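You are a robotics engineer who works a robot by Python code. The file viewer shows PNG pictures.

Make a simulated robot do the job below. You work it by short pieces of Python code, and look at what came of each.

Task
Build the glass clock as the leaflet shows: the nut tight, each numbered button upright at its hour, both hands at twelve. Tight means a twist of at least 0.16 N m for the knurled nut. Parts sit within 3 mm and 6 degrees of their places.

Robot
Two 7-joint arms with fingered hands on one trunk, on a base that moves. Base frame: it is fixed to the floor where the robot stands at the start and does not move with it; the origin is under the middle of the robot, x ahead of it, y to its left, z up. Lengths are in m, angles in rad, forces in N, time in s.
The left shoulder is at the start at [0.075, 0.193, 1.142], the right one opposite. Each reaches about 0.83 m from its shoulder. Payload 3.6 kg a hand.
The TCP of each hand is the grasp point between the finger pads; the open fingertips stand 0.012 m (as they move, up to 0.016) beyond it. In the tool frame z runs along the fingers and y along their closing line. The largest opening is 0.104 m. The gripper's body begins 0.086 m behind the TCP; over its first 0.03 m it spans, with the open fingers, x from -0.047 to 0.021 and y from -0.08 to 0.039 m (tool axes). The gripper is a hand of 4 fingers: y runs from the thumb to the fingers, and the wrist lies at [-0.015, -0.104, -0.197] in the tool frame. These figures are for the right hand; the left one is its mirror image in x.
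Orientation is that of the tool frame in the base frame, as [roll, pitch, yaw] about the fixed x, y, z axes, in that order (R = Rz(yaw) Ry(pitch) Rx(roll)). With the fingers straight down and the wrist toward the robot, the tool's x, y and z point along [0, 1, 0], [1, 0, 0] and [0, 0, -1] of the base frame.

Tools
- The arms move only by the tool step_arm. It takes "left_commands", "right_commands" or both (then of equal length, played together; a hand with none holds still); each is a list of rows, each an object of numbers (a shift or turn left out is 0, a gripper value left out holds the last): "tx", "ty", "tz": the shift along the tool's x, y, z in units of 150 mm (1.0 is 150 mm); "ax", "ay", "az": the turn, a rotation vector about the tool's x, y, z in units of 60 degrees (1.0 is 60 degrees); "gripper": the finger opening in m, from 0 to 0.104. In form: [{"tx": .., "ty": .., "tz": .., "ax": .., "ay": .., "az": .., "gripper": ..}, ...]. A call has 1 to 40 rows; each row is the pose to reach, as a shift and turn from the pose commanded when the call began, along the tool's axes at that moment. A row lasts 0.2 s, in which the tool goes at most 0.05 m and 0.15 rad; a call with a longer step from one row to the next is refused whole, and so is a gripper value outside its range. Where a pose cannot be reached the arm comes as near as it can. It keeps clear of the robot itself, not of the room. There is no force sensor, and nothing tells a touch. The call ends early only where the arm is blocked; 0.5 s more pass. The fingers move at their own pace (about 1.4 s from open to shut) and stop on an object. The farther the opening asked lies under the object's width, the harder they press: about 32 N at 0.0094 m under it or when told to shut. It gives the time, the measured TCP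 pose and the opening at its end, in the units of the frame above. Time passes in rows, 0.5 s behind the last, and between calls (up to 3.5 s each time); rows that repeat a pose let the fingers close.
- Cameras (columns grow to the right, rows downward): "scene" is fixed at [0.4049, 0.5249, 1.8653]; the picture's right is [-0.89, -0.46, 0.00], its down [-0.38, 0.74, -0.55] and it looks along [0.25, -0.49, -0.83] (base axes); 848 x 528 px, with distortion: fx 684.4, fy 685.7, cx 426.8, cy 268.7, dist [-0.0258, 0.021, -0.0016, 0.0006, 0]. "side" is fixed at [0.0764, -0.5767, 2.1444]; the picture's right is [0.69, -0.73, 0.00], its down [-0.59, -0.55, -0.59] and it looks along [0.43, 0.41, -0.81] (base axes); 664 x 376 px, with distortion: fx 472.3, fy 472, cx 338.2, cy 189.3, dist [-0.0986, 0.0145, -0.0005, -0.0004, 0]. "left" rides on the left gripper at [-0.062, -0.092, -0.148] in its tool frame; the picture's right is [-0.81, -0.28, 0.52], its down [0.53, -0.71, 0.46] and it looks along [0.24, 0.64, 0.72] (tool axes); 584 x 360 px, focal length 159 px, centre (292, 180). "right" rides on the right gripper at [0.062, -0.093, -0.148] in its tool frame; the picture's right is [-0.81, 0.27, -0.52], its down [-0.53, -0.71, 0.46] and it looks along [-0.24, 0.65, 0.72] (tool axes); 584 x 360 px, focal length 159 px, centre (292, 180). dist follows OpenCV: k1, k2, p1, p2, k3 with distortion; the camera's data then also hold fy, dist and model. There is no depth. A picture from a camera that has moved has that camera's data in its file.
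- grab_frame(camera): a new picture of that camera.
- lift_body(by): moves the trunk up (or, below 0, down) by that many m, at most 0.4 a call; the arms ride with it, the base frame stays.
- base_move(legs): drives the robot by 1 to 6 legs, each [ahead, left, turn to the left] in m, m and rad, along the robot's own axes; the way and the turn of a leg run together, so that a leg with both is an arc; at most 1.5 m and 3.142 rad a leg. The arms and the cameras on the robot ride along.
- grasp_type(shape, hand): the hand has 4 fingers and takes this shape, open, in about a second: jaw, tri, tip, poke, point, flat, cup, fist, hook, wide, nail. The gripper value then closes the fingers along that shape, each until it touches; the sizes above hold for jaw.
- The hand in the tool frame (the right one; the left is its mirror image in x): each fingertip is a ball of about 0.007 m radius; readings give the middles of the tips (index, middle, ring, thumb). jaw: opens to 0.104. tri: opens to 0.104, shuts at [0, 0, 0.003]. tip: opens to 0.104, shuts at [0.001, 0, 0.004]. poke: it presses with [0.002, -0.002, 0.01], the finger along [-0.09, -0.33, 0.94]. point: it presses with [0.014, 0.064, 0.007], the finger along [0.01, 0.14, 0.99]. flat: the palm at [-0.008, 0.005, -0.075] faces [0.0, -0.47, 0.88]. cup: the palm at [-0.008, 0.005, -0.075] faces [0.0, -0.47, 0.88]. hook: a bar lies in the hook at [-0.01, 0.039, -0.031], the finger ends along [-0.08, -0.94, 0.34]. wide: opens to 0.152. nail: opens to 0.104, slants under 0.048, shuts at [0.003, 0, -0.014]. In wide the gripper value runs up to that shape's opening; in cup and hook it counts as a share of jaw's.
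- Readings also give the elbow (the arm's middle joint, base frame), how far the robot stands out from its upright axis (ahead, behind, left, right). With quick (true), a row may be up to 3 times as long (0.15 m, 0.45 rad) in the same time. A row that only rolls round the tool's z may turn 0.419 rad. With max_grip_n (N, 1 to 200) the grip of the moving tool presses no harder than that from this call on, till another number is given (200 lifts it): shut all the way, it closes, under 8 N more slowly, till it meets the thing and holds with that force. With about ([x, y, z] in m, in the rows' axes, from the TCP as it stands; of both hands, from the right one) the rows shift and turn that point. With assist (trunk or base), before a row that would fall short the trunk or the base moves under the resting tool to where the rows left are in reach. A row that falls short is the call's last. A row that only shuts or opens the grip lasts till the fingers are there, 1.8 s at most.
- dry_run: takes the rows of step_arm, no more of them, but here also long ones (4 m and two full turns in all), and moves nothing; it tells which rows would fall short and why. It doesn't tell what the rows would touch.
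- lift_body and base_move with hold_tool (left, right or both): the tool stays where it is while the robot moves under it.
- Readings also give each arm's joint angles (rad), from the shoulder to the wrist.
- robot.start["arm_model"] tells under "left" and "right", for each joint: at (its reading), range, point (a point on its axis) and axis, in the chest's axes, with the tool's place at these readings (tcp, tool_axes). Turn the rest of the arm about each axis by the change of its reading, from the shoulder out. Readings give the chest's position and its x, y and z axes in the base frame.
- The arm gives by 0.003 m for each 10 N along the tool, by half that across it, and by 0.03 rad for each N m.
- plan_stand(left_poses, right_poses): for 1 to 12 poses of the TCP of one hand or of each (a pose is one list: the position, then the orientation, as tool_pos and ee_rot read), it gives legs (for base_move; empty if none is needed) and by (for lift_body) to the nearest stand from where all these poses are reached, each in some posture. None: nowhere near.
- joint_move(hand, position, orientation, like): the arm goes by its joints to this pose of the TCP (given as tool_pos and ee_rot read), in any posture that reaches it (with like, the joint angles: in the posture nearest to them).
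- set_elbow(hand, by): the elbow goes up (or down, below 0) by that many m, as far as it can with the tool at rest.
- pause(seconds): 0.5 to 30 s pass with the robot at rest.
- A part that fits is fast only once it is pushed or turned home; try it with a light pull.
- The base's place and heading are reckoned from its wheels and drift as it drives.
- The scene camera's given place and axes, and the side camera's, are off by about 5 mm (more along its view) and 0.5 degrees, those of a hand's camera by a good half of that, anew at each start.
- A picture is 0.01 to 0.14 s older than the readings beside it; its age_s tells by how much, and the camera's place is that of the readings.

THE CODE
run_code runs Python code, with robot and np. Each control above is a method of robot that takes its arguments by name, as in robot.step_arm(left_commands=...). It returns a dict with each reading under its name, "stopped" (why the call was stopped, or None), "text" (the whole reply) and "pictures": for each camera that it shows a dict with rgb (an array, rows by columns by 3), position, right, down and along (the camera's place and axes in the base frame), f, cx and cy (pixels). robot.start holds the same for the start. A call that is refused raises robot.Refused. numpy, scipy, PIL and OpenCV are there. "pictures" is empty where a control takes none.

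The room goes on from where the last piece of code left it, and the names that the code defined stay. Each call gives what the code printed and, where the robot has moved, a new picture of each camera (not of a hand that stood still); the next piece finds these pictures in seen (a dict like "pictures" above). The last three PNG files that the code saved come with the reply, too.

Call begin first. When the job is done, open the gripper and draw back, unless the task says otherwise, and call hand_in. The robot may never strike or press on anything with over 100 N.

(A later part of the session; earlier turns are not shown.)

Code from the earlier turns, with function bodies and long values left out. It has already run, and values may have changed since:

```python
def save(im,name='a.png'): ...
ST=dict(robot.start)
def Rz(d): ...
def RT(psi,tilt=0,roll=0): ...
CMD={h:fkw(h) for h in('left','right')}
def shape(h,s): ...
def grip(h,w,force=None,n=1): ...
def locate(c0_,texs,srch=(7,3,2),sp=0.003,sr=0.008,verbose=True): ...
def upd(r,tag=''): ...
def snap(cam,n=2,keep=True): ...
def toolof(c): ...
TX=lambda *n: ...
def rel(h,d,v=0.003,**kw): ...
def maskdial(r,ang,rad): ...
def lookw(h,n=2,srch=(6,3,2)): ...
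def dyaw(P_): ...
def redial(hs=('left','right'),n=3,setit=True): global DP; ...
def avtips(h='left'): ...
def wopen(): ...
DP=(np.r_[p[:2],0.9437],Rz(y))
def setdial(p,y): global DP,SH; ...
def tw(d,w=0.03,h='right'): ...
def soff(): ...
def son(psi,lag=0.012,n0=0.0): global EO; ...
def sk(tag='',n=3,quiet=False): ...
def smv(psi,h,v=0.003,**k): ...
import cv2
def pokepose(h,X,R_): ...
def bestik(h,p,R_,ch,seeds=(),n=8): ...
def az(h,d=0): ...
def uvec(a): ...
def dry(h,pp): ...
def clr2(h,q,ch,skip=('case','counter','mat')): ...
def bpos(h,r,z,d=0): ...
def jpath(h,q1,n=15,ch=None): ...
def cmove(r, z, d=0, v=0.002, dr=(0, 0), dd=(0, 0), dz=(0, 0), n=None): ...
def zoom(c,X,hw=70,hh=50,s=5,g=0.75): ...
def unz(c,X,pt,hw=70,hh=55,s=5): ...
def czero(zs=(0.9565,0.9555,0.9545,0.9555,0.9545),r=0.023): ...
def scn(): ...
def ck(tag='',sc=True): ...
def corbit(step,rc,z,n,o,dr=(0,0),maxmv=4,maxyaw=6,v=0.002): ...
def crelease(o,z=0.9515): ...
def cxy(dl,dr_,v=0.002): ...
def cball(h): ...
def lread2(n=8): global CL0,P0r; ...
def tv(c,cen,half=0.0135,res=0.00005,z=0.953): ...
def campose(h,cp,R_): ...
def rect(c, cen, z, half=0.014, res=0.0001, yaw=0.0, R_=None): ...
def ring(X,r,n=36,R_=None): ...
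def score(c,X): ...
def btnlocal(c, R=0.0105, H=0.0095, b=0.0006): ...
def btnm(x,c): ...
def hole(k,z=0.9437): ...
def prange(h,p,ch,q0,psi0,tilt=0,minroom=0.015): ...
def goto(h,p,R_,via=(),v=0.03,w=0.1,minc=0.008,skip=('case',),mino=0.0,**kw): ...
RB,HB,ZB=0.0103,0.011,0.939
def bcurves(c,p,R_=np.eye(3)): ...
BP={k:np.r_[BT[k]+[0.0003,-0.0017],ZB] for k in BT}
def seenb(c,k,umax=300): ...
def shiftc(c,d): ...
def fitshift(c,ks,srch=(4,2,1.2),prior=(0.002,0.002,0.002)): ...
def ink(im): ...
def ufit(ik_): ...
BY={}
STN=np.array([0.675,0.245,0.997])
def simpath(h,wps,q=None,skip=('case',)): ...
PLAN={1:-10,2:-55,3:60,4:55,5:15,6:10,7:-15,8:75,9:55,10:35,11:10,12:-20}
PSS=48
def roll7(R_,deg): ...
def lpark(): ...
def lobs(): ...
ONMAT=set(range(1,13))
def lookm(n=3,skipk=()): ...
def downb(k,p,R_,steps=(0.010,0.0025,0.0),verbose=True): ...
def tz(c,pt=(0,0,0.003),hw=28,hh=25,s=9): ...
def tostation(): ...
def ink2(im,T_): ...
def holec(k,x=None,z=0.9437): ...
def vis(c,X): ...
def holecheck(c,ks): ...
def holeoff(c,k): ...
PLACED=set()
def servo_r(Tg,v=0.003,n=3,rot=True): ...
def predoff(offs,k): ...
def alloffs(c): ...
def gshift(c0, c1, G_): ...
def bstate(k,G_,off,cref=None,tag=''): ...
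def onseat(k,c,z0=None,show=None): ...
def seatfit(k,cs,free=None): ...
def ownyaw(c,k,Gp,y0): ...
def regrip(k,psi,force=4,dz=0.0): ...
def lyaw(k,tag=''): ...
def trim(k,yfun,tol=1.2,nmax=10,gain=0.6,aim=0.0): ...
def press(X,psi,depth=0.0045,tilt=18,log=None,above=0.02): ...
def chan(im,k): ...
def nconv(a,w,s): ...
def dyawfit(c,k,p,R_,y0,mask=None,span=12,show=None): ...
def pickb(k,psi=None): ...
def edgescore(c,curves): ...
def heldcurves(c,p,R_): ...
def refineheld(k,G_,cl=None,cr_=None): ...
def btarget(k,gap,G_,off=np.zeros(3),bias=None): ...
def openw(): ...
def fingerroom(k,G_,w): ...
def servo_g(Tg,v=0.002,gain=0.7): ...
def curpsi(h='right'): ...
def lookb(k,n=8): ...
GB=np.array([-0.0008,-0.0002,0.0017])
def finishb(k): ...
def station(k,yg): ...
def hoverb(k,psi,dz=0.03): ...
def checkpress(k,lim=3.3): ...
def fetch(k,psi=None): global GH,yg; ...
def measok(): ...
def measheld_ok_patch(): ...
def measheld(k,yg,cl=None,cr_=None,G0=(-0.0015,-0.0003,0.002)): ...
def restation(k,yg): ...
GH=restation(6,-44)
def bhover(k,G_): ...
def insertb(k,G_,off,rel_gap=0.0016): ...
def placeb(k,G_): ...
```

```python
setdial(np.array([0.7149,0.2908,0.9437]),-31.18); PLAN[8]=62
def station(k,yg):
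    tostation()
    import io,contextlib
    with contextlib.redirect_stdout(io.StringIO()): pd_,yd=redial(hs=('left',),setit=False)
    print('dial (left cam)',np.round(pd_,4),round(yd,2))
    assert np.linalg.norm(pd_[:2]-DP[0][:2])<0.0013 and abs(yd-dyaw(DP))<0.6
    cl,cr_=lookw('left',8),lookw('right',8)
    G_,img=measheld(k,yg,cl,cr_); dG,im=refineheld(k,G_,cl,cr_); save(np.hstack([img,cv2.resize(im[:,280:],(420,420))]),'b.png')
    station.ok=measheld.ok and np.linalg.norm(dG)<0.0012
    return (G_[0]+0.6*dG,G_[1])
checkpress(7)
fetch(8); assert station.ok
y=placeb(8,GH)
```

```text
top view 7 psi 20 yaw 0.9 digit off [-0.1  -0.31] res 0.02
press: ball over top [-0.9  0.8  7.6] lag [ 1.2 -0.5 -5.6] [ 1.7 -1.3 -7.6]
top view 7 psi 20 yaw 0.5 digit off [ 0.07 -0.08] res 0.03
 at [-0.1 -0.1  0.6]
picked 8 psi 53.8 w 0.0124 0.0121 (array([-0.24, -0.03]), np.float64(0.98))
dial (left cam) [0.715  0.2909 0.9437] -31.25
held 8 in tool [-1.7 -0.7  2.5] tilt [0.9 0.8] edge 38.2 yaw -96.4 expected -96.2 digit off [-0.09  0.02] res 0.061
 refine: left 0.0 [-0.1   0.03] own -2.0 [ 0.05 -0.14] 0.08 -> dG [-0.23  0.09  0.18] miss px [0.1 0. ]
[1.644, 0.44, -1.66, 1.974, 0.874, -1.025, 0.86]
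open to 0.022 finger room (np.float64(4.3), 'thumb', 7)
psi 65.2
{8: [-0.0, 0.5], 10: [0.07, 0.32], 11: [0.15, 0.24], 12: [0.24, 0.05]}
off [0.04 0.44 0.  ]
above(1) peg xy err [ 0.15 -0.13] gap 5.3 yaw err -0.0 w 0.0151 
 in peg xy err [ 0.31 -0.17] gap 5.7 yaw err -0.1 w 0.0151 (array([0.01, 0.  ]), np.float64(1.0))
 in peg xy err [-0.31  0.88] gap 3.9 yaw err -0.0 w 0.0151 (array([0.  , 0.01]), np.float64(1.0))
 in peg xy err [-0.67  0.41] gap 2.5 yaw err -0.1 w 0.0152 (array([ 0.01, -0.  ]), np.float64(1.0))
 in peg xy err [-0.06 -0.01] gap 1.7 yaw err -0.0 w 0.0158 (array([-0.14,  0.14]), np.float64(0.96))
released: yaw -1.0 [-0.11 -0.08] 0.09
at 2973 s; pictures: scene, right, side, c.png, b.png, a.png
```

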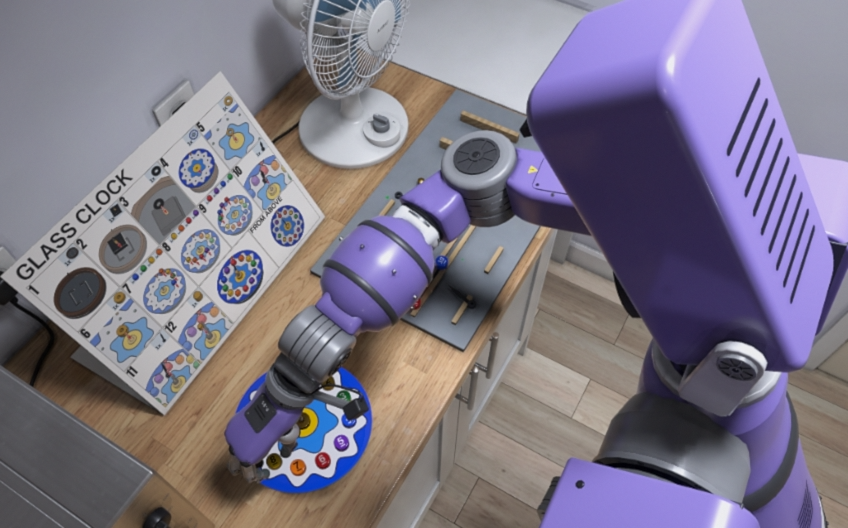

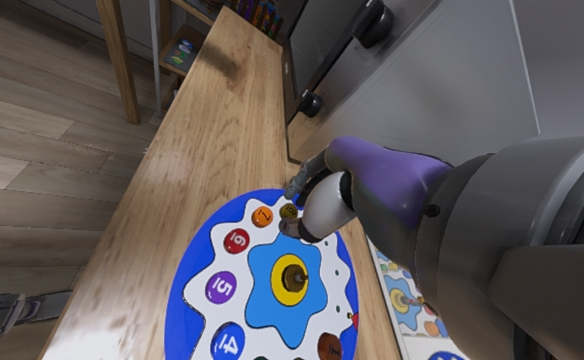

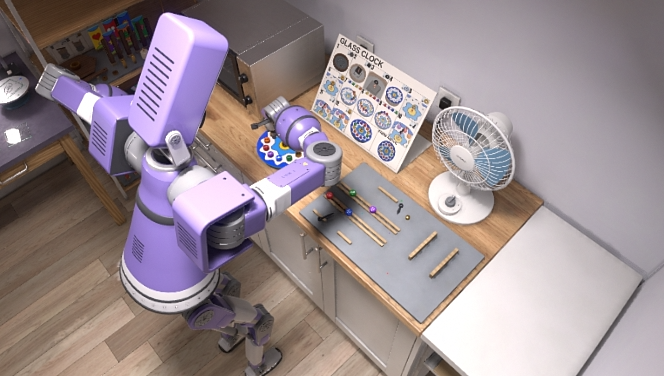

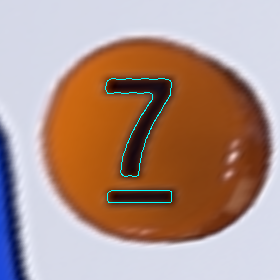

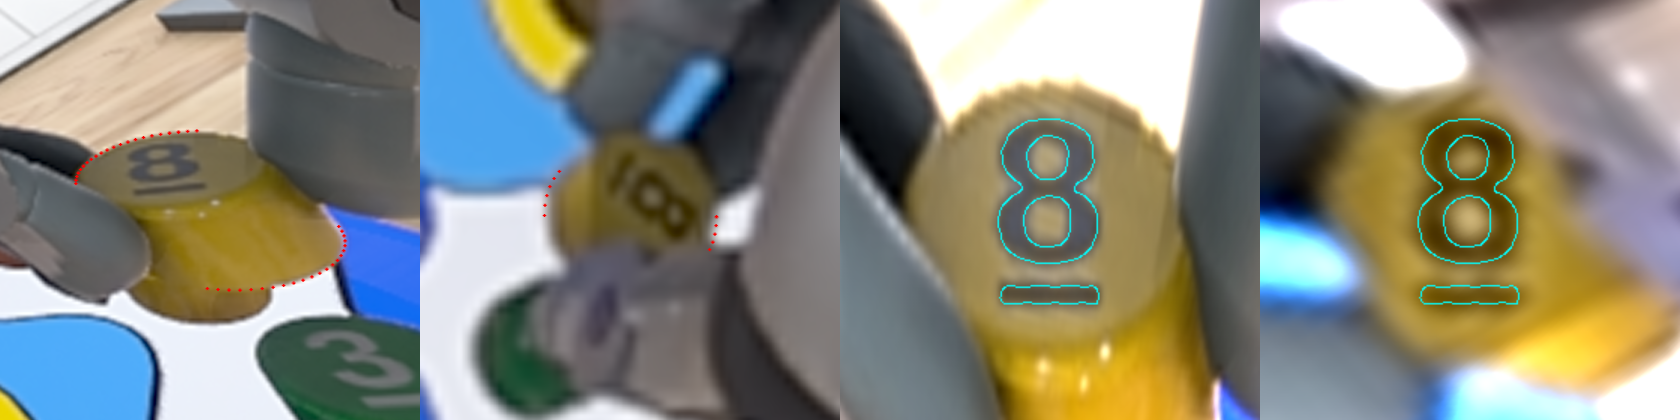

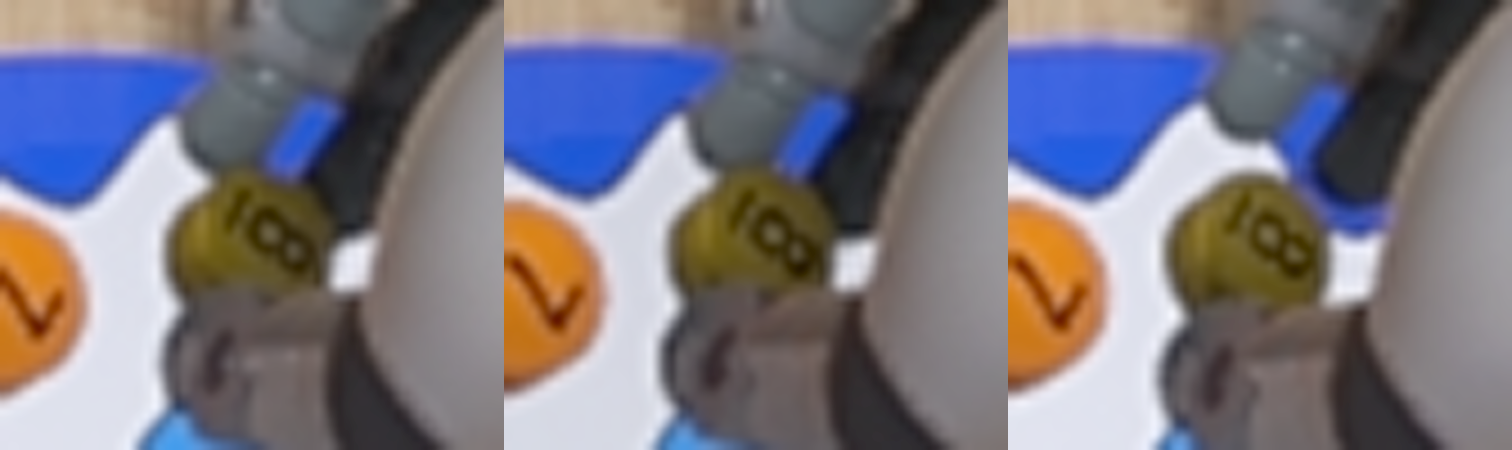

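```python
checkpress(8)
fetch(9); assert station.ok
y=placeb(9,GH)
```

```text
top view 8 psi 20 yaw -1.6 digit off [-0.15 -0.32] res 0.03
press: ball over top [-0.1  0.6  8.2] lag [ 0.6 -0.8 -5.6] [-0.  -0.1 -3.2]
top view 8 psi 20 yaw -1.6 digit off [ 0.01 -0.07] res 0.03
 at [-0.4 -0.8  0. ]
picked 9 psi 47.0 w 0.0145 0.0135 (array([-0.09,  0.13]), np.float64(0.99))
dial (left cam) [0.7157 0.2906 0.9435] -30.96
held 9 in tool [-2.1 -0.2  2.1] tilt [0.7 0.9] edge 36.4 yaw -92.4 expected -89.2 digit off [-0.14  0.06] res 0.113
 refine: left 0.0 [-0.15  0.08] own -2.0 [ 0.1  -0.03] 0.11 -> dG [-0.14  0.11  0.18] miss px [0.32 0.14]
[1.517, 0.447, -1.504, 1.984, 0.85, -1.133, 0.77]
open to 0.0232 finger room (np.float64(12.4), 'thumb', 8)
psi 61.2
{9: [0.08, 0.43], 10: [0.13, 0.36], 11: [0.26, 0.16], 12: [0.28, 0.01]}
off [0.1  0.37 0.  ]
above(2) peg xy err [-0.06 -0.19] gap 5.9 yaw err -0.4 w 0.0145 
 in peg xy err [-0.01 -0.28] gap 4.8 yaw err -0.4 w 0.0137 (array([0.01, 0.01]), np.float64(1.0))
 in peg xy err [-0.43  0.72] gap 3.7 yaw err -0.4 w 0.013 (array([0.45, 0.45]), np.float64(0.95))
missed
above(1) peg xy err [-0.09 -0.15] gap 5.7 yaw err -0.4 w 0.015 
 in peg xy err [-0.08 -0.09] gap 5.2 yaw err -0.4 w 0.0151 (array([0.08, 0.04]), np.float64(0.99))
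 in peg xy err [0.76 0.48] gap 3.3 yaw err -0.4 w 0.0151 (array([0.07, 0.08]), np.float64(1.0))
 in peg xy err [0.14 0.14] gap 2.7 yaw err -0.4 w 0.0151 (array([0.08, 0.04]), np.float64(0.99))
 in peg xy err [-0.37 -0.26] gap 1.5 yaw err -0.4 w 0.0151 (array([0.08, 0.02]), np.float64(0.99))
released: yaw 3.0 [0.42 0.66] 0.07
at 3026 s; pictures: scene, right, side, c.png, b.png, a.png
```

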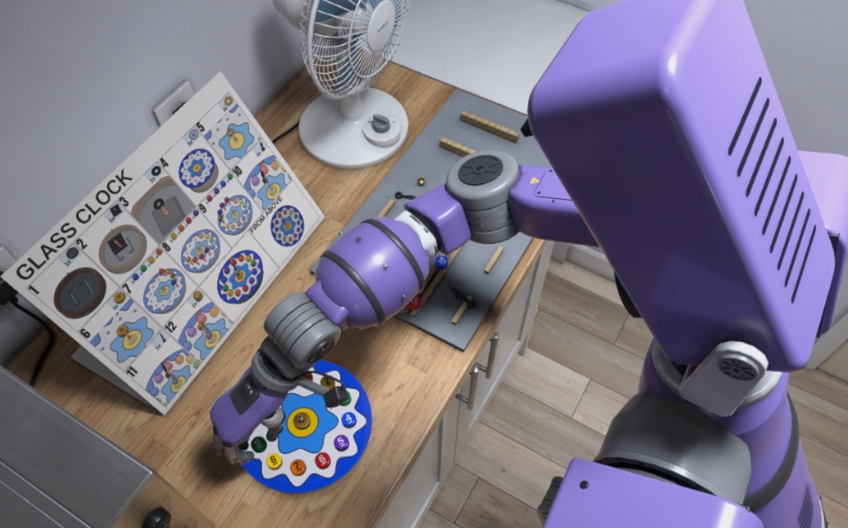

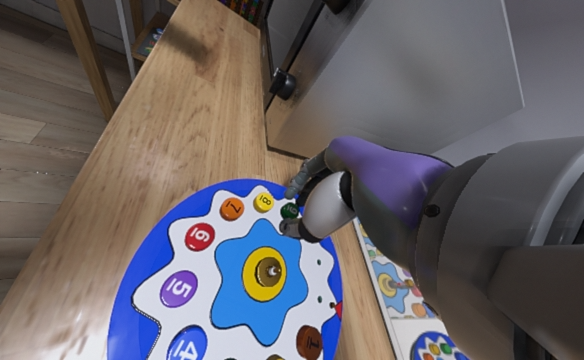

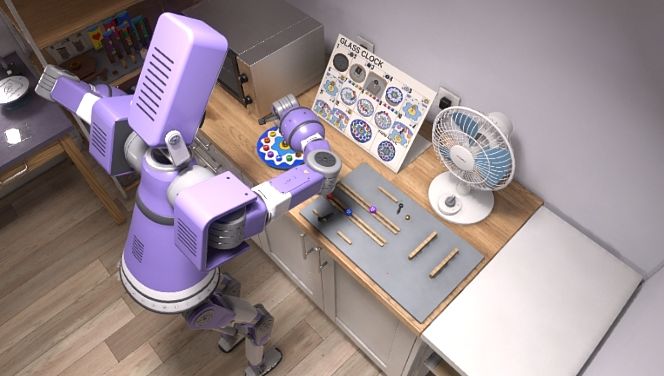

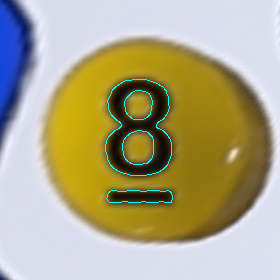

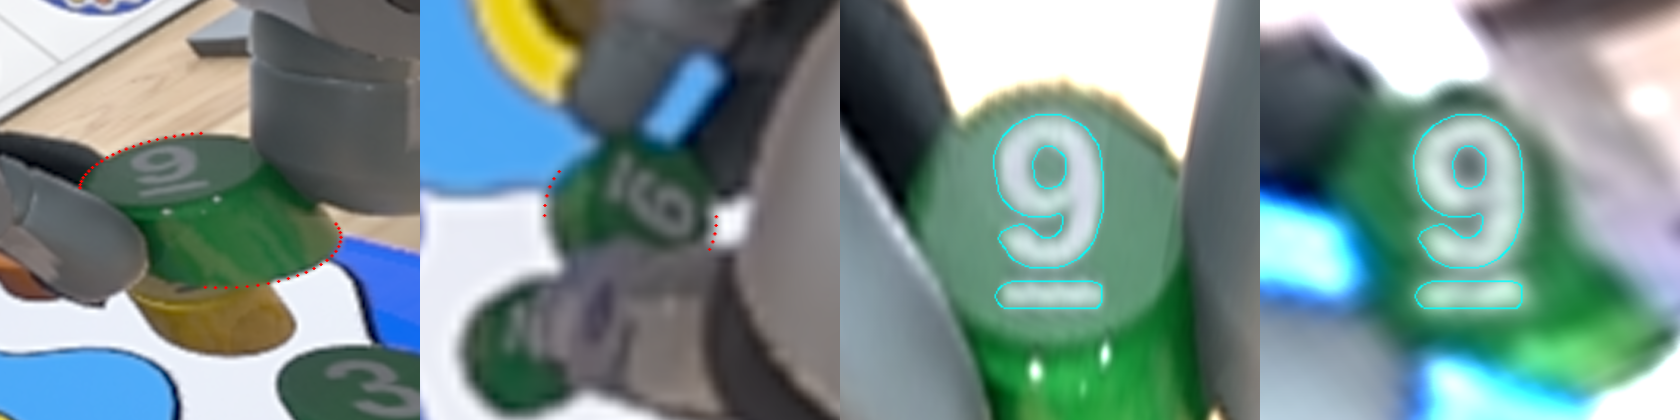

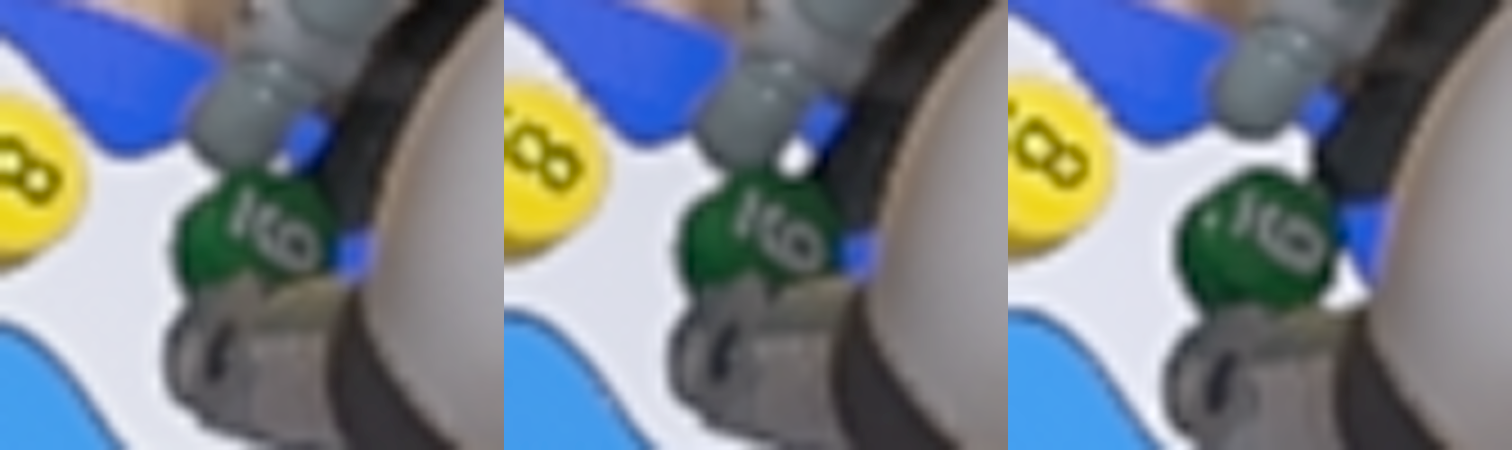

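```python
y,d,c,im=lookb(9); save(im,'c.png')
```

```text
top view 9 psi 20 yaw 3.7 digit off [0.42 0.18] res 0.06
at 3032 s; pictures: scene, right, side, c.png
```

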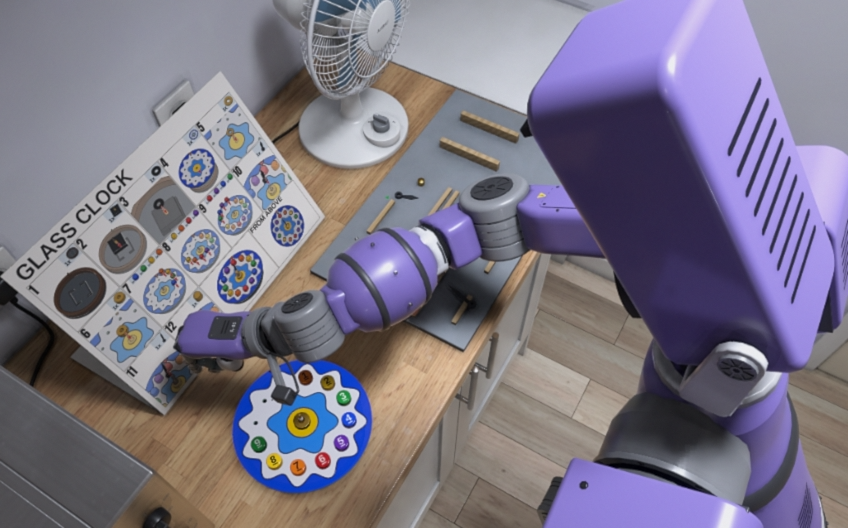

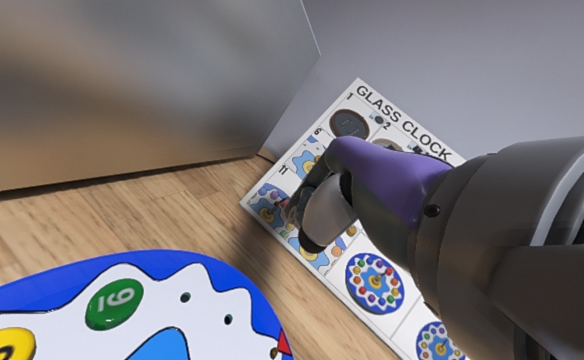

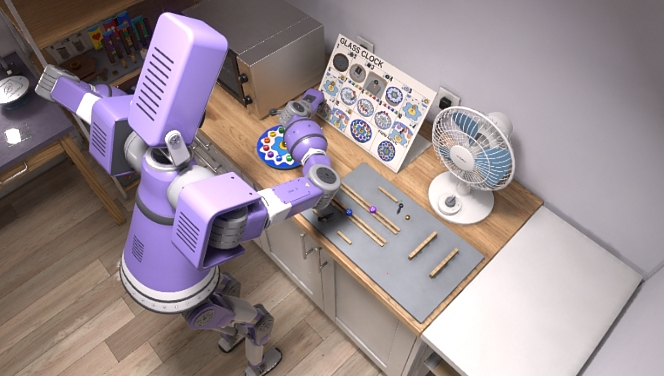

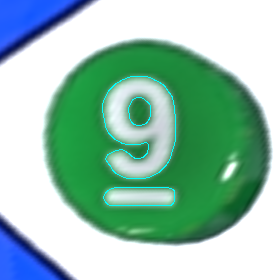

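```python
def ryaw(k,tag=''):
    c=lookw('right',8); T_=toolof(c); hd=T_[1][:,1]; mk=lambda pc,Ry_,U,V: ((Ry_[:,0]@hd)*(-V)+(-Ry_[:,1]@hd)*U)>-3.5
    y,d,res=dyawfit(c,k,holec(k)+[0,0,HB+0.0003],Rz(dyaw(DP)),0,mask=mk); print(tag,round(y,1),np.round(d,2),round(res,2),ST['right_grip_width']); return y,tz(c)
def trimb(k,ytrue,psi):
    R_=RT(psi,0); p=holec(k)+[0,0,HB]-R_@np.array([-0.0015,0,0.0012])
    goto('right',p+[0,0,0.04],R_,v=0.015); shape('right','tri'); grip('right',0.024,n=4)
    servo_r((p+[0,0,0.014],R_),v=0.005); servo_r((p+[0,0,0.004],R_),v=0.003,rot=False); servo_g((p,R_)); servo_g((p,R_))
    y0,i0=ryaw(k,'open'); b=y0-ytrue
    grip('right',0,force=4,n=4)
    y,i1=trim(k,ryaw,tol=1.0,nmax=5,aim=b)
    grip('right',0.024,n=7); y,i2=ryaw(k,'released'); print('estimate',round(y-b,1)); save(np.hstack([i0,i1,i2]),'a.png')
trimb(9,3.7,58)
y,d,c,im=lookb(9); save(im,'c.png')
```

```text
open 0.7 [0.07 0.51] 0.07 0.0248
held 2.2 [-0.57  0.08] 0.51 0.0092
 step 3.0 [-0.59  0.01] 0.55 0.0084
 step 3.8 [-0.54  0.18] 0.47 0.009
 step 7.6 [-0.62  0.24] 0.61 0.0077
 step 6.4 [-0.63  0.32] 0.69 0.0071
 step 5.1 [-0.47  0.41] 0.73 0.006
released 1.0 [-0.48  0.25] 0.08 0.0223
estimate 4.0
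top view 9 psi 20 yaw 2.0 digit off [ 0.1  -0.21] res 0.06
at 3057 s; pictures: scene, side, a.png, c.png
```

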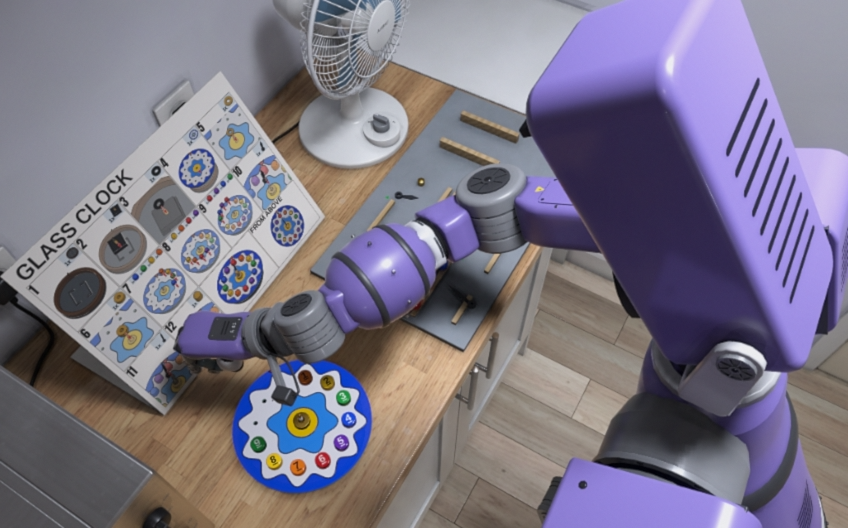

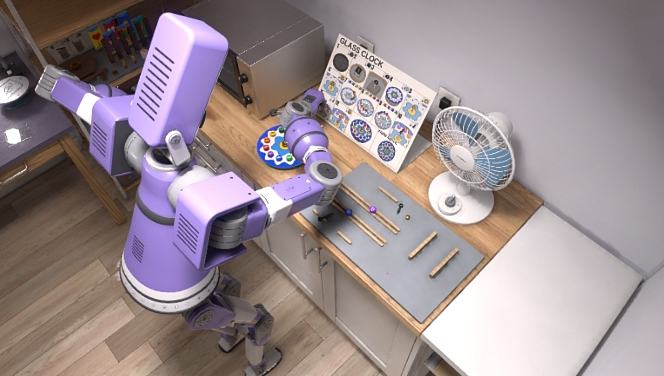

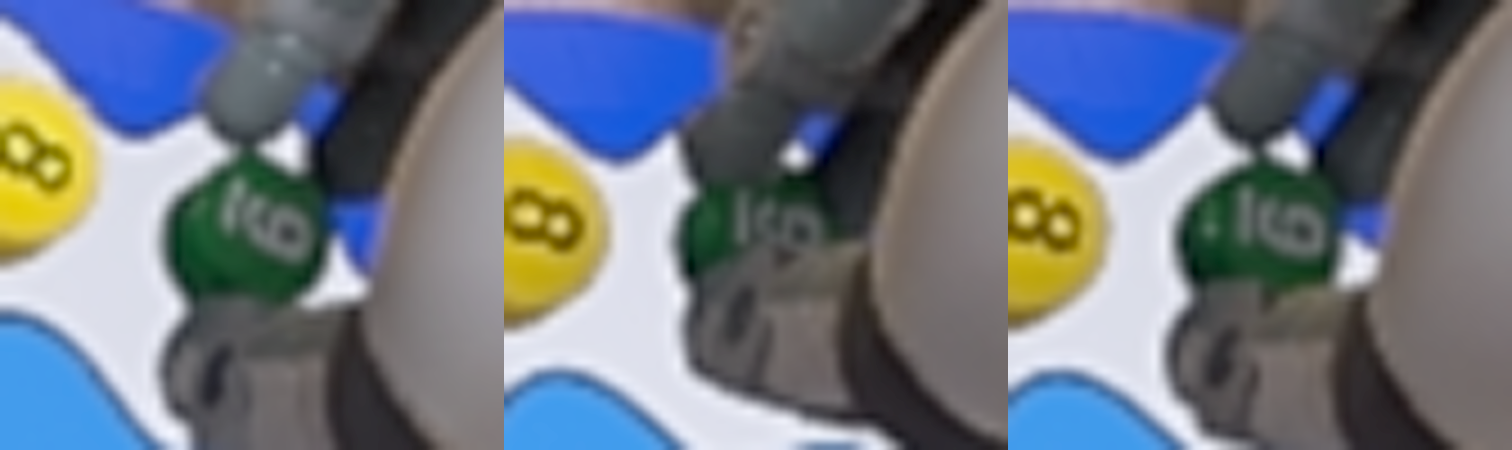

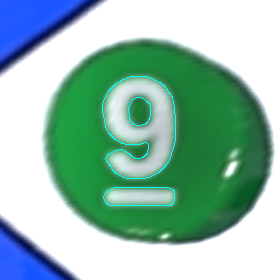

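```python
im=finishb(9); save(im,'c.png')
fetch(10); assert station.ok
y=placeb(10,GH)
```

```text
press: ball over top [-0.2  0.   7.4] lag [-0.5 -0.9 -5.2] [-0.3 -2.4 -6.3]
top view 9 psi 20 yaw 2.1 digit off [ 0.05 -0.2 ] res 0.06
 at [-0.4 -0.6  0.1]
picked 10 psi 66.3 w 0.0153 0.0142 (array([-0.18,  0.  ]), np.float64(0.99))
dial (left cam) [0.715  0.2913 0.944 ] -31.28
held 10 in tool [-1.6  0.   2.6] tilt [ 0.8 -0.7] edge 37.5 yaw -67.8 expected -69.2 digit off [-0.05  0.  ] res 0.072
 refine: left -0.1 [-0.05  0.  ] own 0.2 [-0.11  0.2 ] 0.07 -> dG [ 0.25  0.   -0.1 ] miss px [0.1 0. ]
[1.464, 0.443, -1.457, 1.979, 0.834, -1.157, 0.731]
open to 0.022 finger room (np.float64(14.6), 'thumb', 9)
psi 36.6
{10: [0.28, 0.52], 11: [0.45, 0.5], 12: [0.63, 0.19]}
off [0.28 0.49 0.  ]
above(5) peg xy err [0.52 0.53] gap 5.0 yaw err 0.2 w 0.0137 
 in peg xy err [0.05 0.57] gap 4.8 yaw err 0.2 w 0.0137 (array([-0., -0.]), np.float64(1.0))
 in peg xy err [-0.08 -0.58] gap 3.1 yaw err 0.2 w 0.0137 (array([ 0.02, -0.01]), np.float64(1.0))
 in peg xy err [ 0.08 -0.37] gap 2.2 yaw err 0.1 w 0.0142 (array([ 0.29, -0.22]), np.float64(0.93))
 in peg xy err [ 0.73 -0.19] gap 0.0 yaw err 0.1 w 0.0144 (array([-0.34,  0.08]), np.float64(0.91))
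released: yaw 0.5 [-0.1  -0.21] 0.07
at 3103 s; pictures: scene, right, side, c.png, b.png, a.png
```

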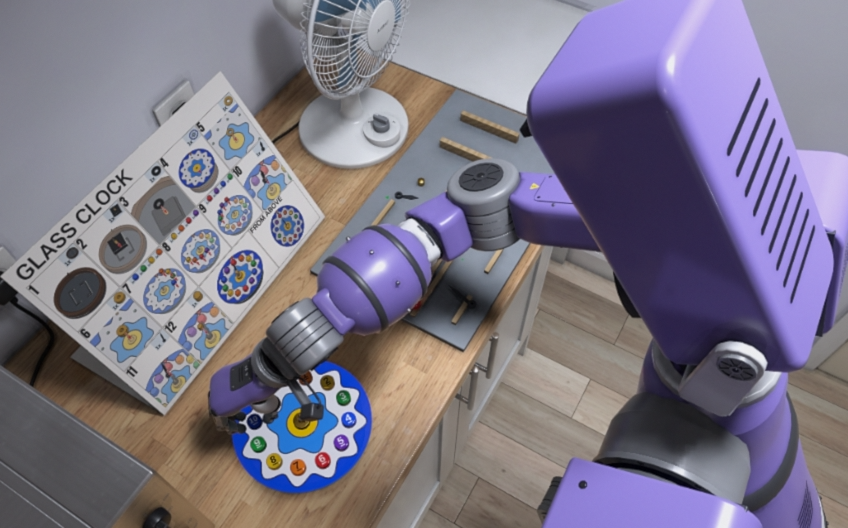

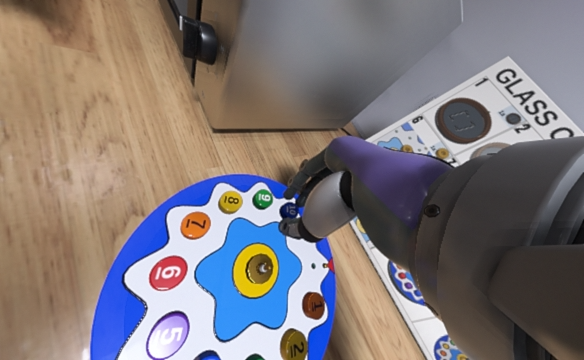

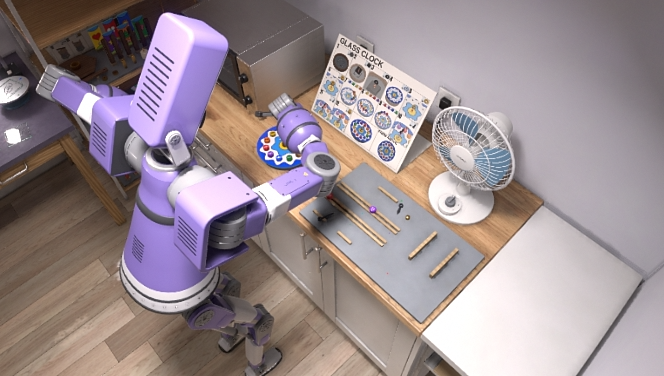

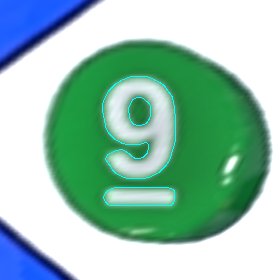

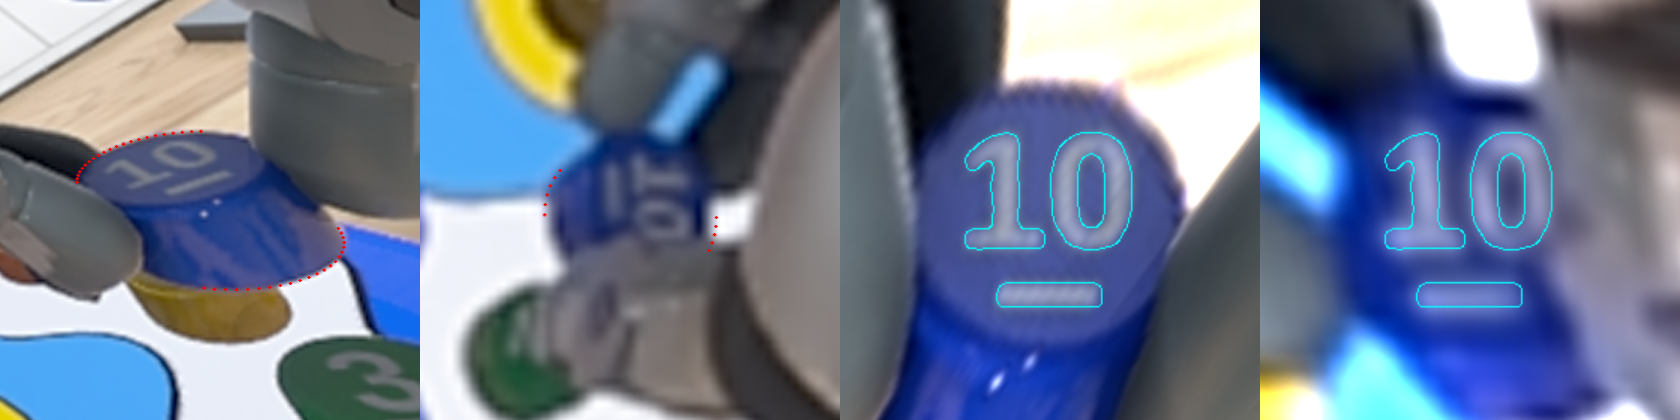

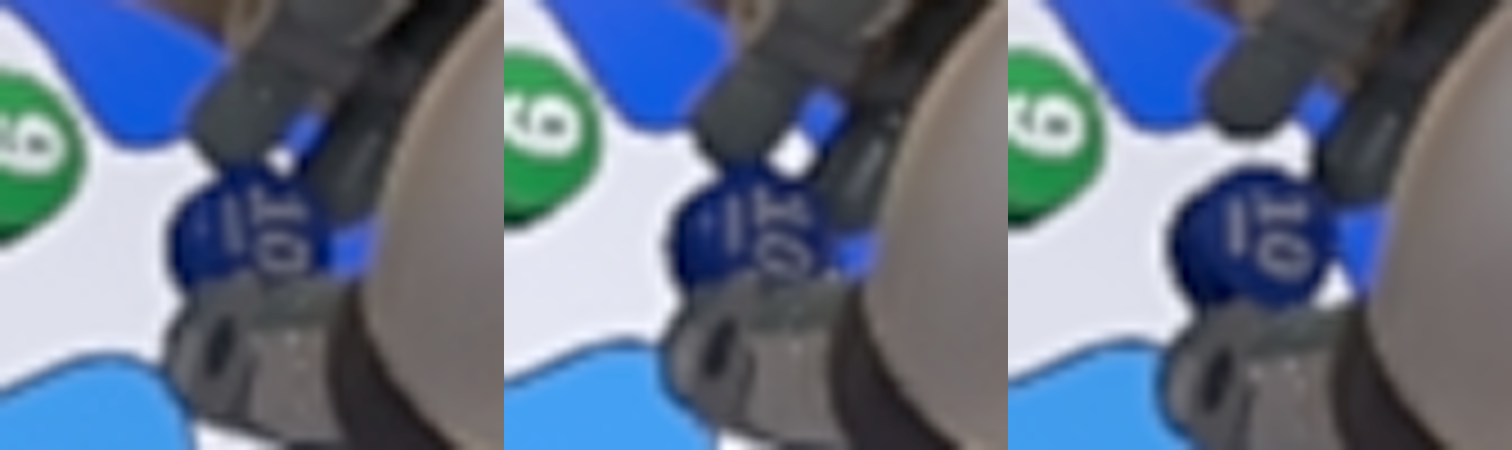

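```python
MD=[np.zeros(3)]
def lookm(n=3,skipk=()):
    c=locate(snap('right',n),TX('leaf','counter'),verbose=False)
    ks=[k for k in ONMAT if k not in skipk and seenb(c,k) and np.linalg.norm(BP[k]-c['position'])<0.27]
    if ks and (not skipk or len(ks)>1): MD[0]=fitshift(c,ks,prior=(0.001,0.001,0.0005))
    d=MD[0]; c=shiftc(c,-d); c['ks']=ks; c['d']=d; return c
checkpress(10,lim=4.2)
fetch(11); assert station.ok
y=placeb(11,GH)
```

```text
top view 10 psi 20 yaw 0.9 digit off [-0.07 -0.46] res 0.02
press: ball over top [-0.7  0.3  8.7] lag [ 0.3 -0.8 -5.2] [-1.4  0.7 -5.2]
top view 10 psi 20 yaw 1.2 digit off [-0.01 -0.15] res 0.02
 at [0.6 0.6 0.6]
Traceback (most recent call last):
  File "code364", line 8, in <module>
    fetch(11); assert station.ok
    ~~~~~^^^^
  File "code353", line 13, in fetch
    yg=pickb(k,psi); GH=station(k,yg); print(ST['right_joint angles'])
  File "code342", line 11, in pickb
    assert 0.011<w0<0.017,('width',w0)
           ^^^^^^^^^^^^^^
AssertionError: ('width', 0.0109)
at 3132 s; pictures: scene, right, side, c.png
```

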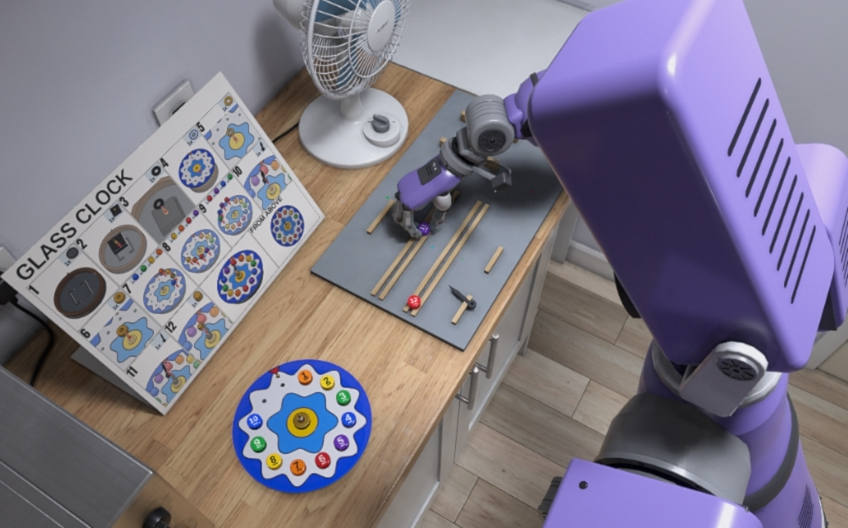

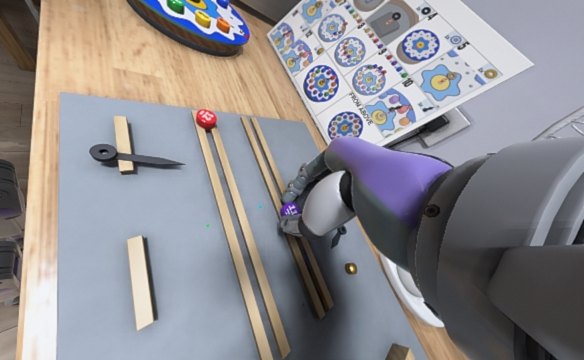

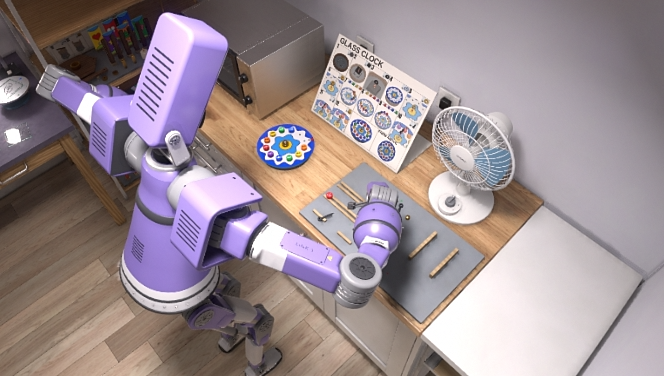

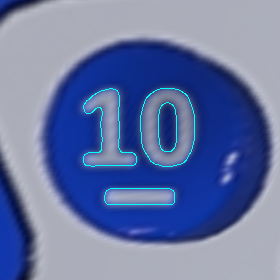

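```python
c0=lookm(skipk=(11,)); print(np.round(avtips('right')*1e3,1).tolist())
grip('right',0.026,n=5); rel('right',[0,0,-0.0013],0.001)
c=lookm(); T_=toolof(c); print(np.round(c['d']*1e3,1),np.round(T_[1].T@(BP[11]-T_[0])*1e3,1))
grip('right',0,force=5,n=4); c1=lookm(skipk=(11,)); print(ST['right_grip_width'],np.round(avtips('right')*1e3,1).tolist())
rel('right',[0,0,0.012],0.004); c2=lookm(skipk=(11,)); print(ST['right_grip_width'],gshift(c1,c2,(GB,None)))
save(np.hstack([tz(c0),tz(c1),tz(c2)]),'a.png')
```

```text
[[9.1, 12.3, 4.1], [-8.9, 12.5, 3.0], [-25.5, -7.5, -62.5], [-0.3, -15.8, 3.5]]
[ 0.1 -0.4  0.8] [-1.9 -1.7  1.9]
0.0094 [[10.4, 13.1, 5.3], [-8.8, 12.9, 3.8], [-25.4, -6.7, -61.6], [0.0, -14.7, 2.4]]
0.0094 (array([-0.05, -0.07]), np.float64(1.0))
at 3137 s; pictures: scene, right, side, a.png
```

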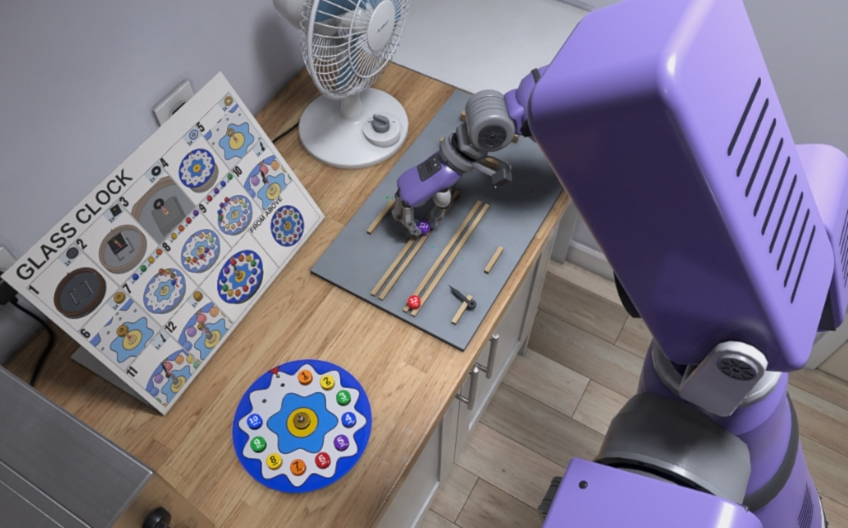

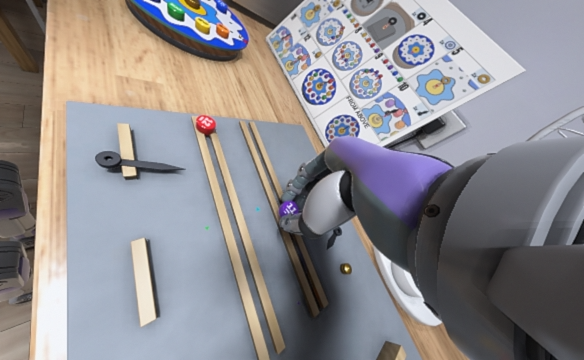

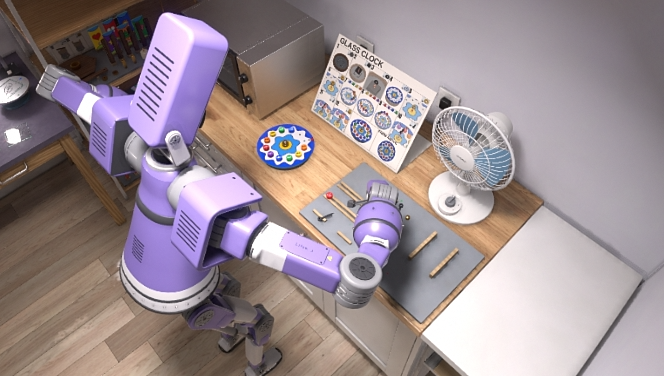

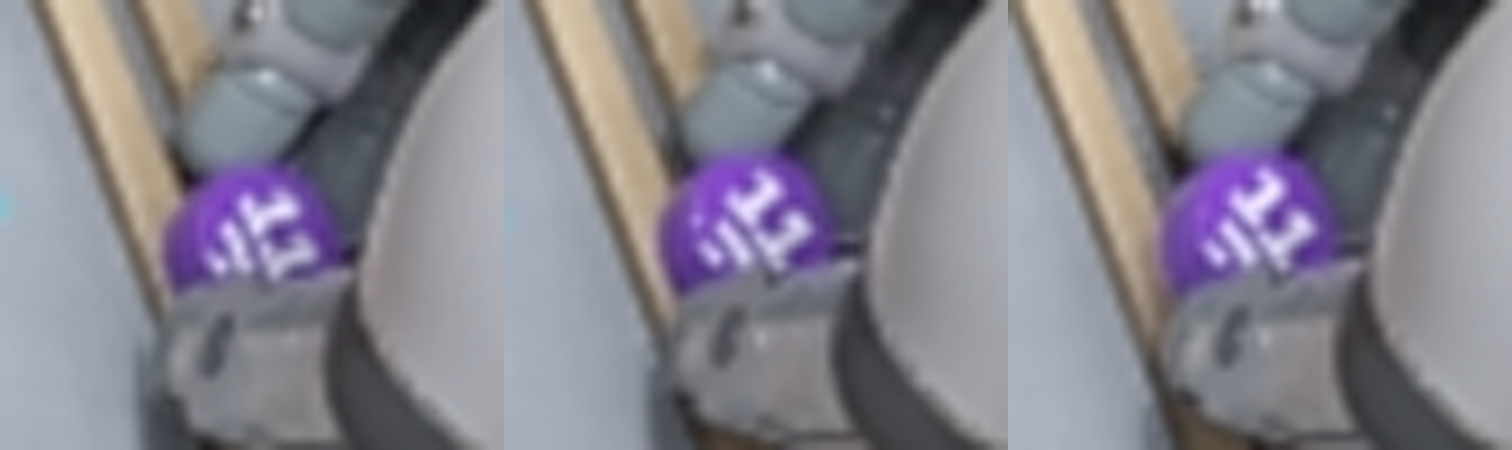

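```python
upd(robot.pause(seconds=4)); c3=lookm(skipk=(11,)); sh=gshift(c2,c3,(GB,None)); print(sh,ST['right_grip_width'])
assert np.linalg.norm(sh[0])<0.25
ONMAT.discard(11); yg=BY[11]-curpsi()+12
GH=station(11,yg); print(station.ok)
```

```text
(array([-0.16, -0.19]), np.float64(0.98)) 0.0107
dial (left cam) [0.7154 0.291  0.9439] -31.09
held 11 in tool [-0.4 -0.2  3.2] tilt [-3.1 -0.7] edge 36.1 yaw -29.2 expected -32.2 digit off [ 0.06 -0.15] res 0.059
 refine: left 0.0 [ 0.04 -0.17] own -1.1 [-0.62 -0.37] 0.08 -> dG [ 0.65  0.15 -0.54] miss px [0.41 0.14]
True
at 3148 s; pictures: scene, right, left, side, b.png
```

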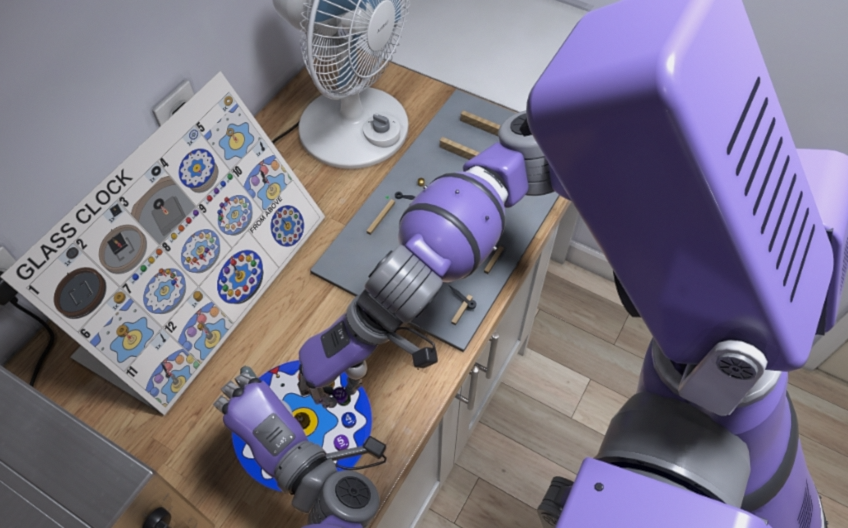

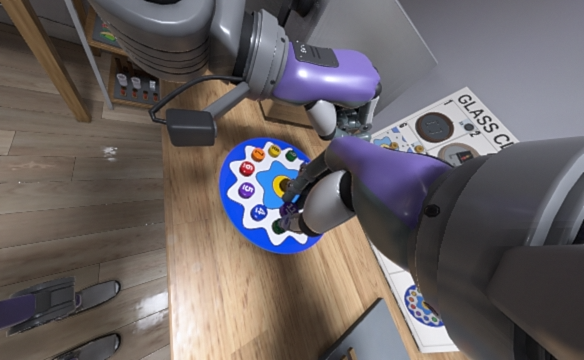

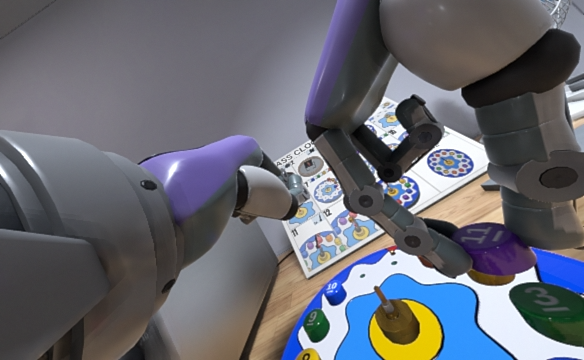

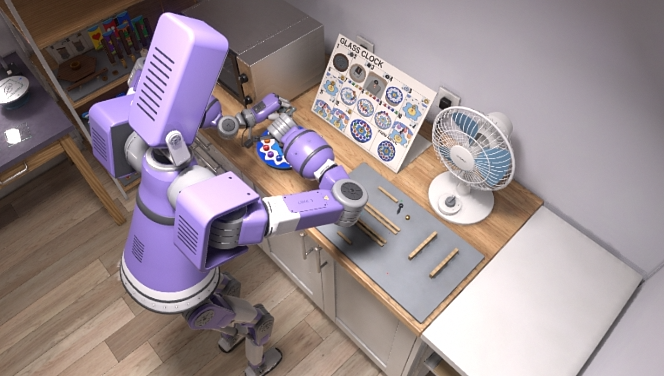

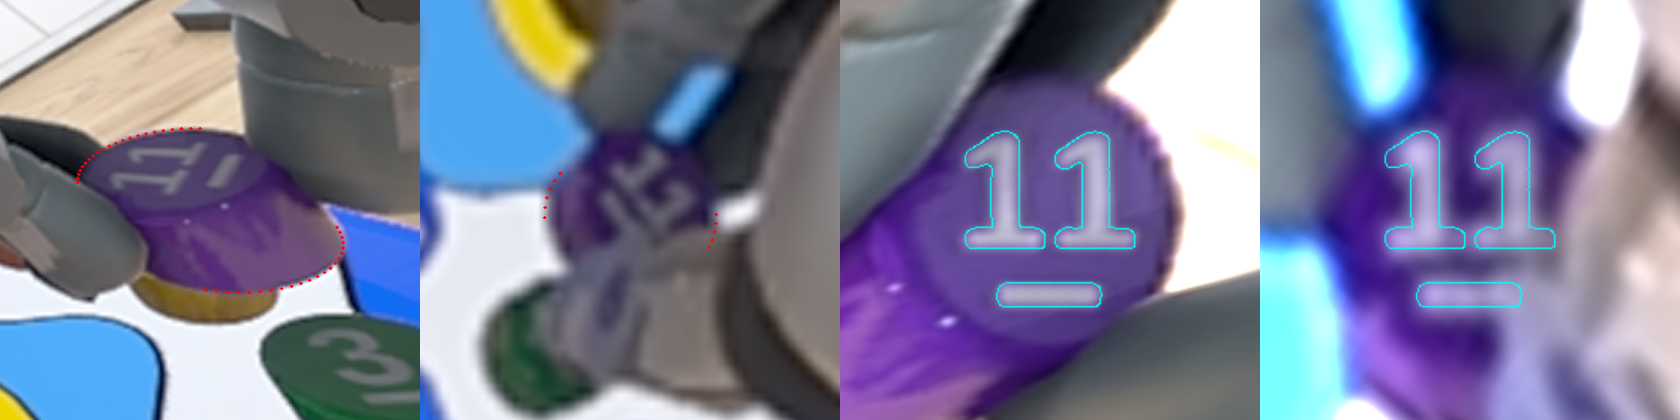

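```python
y=placeb(11,GH)
y,d,c,im=lookb(11); save(im,'c.png')
```

```text
open to 0.022 finger room (np.float64(13.4), 'thumb', 10)
psi -2.0
{11: [0.31, 0.4], 12: [0.42, 0.48]}
off [0.31 0.41 0.  ]
above(5) peg xy err [-0.74 -0.02] gap 5.1 yaw err 0.2 w 0.0077 
 in peg xy err [-0.36  0.12] gap 5.0 yaw err 0.2 w 0.0077 (array([-0., -0.]), np.float64(1.0))
 in peg xy err [ 0.66 -0.37] gap 4.0 yaw err 0.2 w 0.0077 (array([0., 0.]), np.float64(1.0))
 in peg xy err [ 0.46 -0.24] gap 3.0 yaw err 0.2 w 0.0076 (array([ 0.06, -0.01]), np.float64(1.0))
 in peg xy err [-0.69 -0.4 ] gap 1.5 yaw err 0.3 w 0.0077 (array([-0.01, -0.08]), np.float64(0.99))
released: yaw -5.5 [ 0.39 -0.07] 0.06
top view 11 psi 20 yaw -5.5 digit off [ 0.21 -0.5 ] res 0.03
at 3168 s; pictures: scene, right, left, side, a.png, c.png
```

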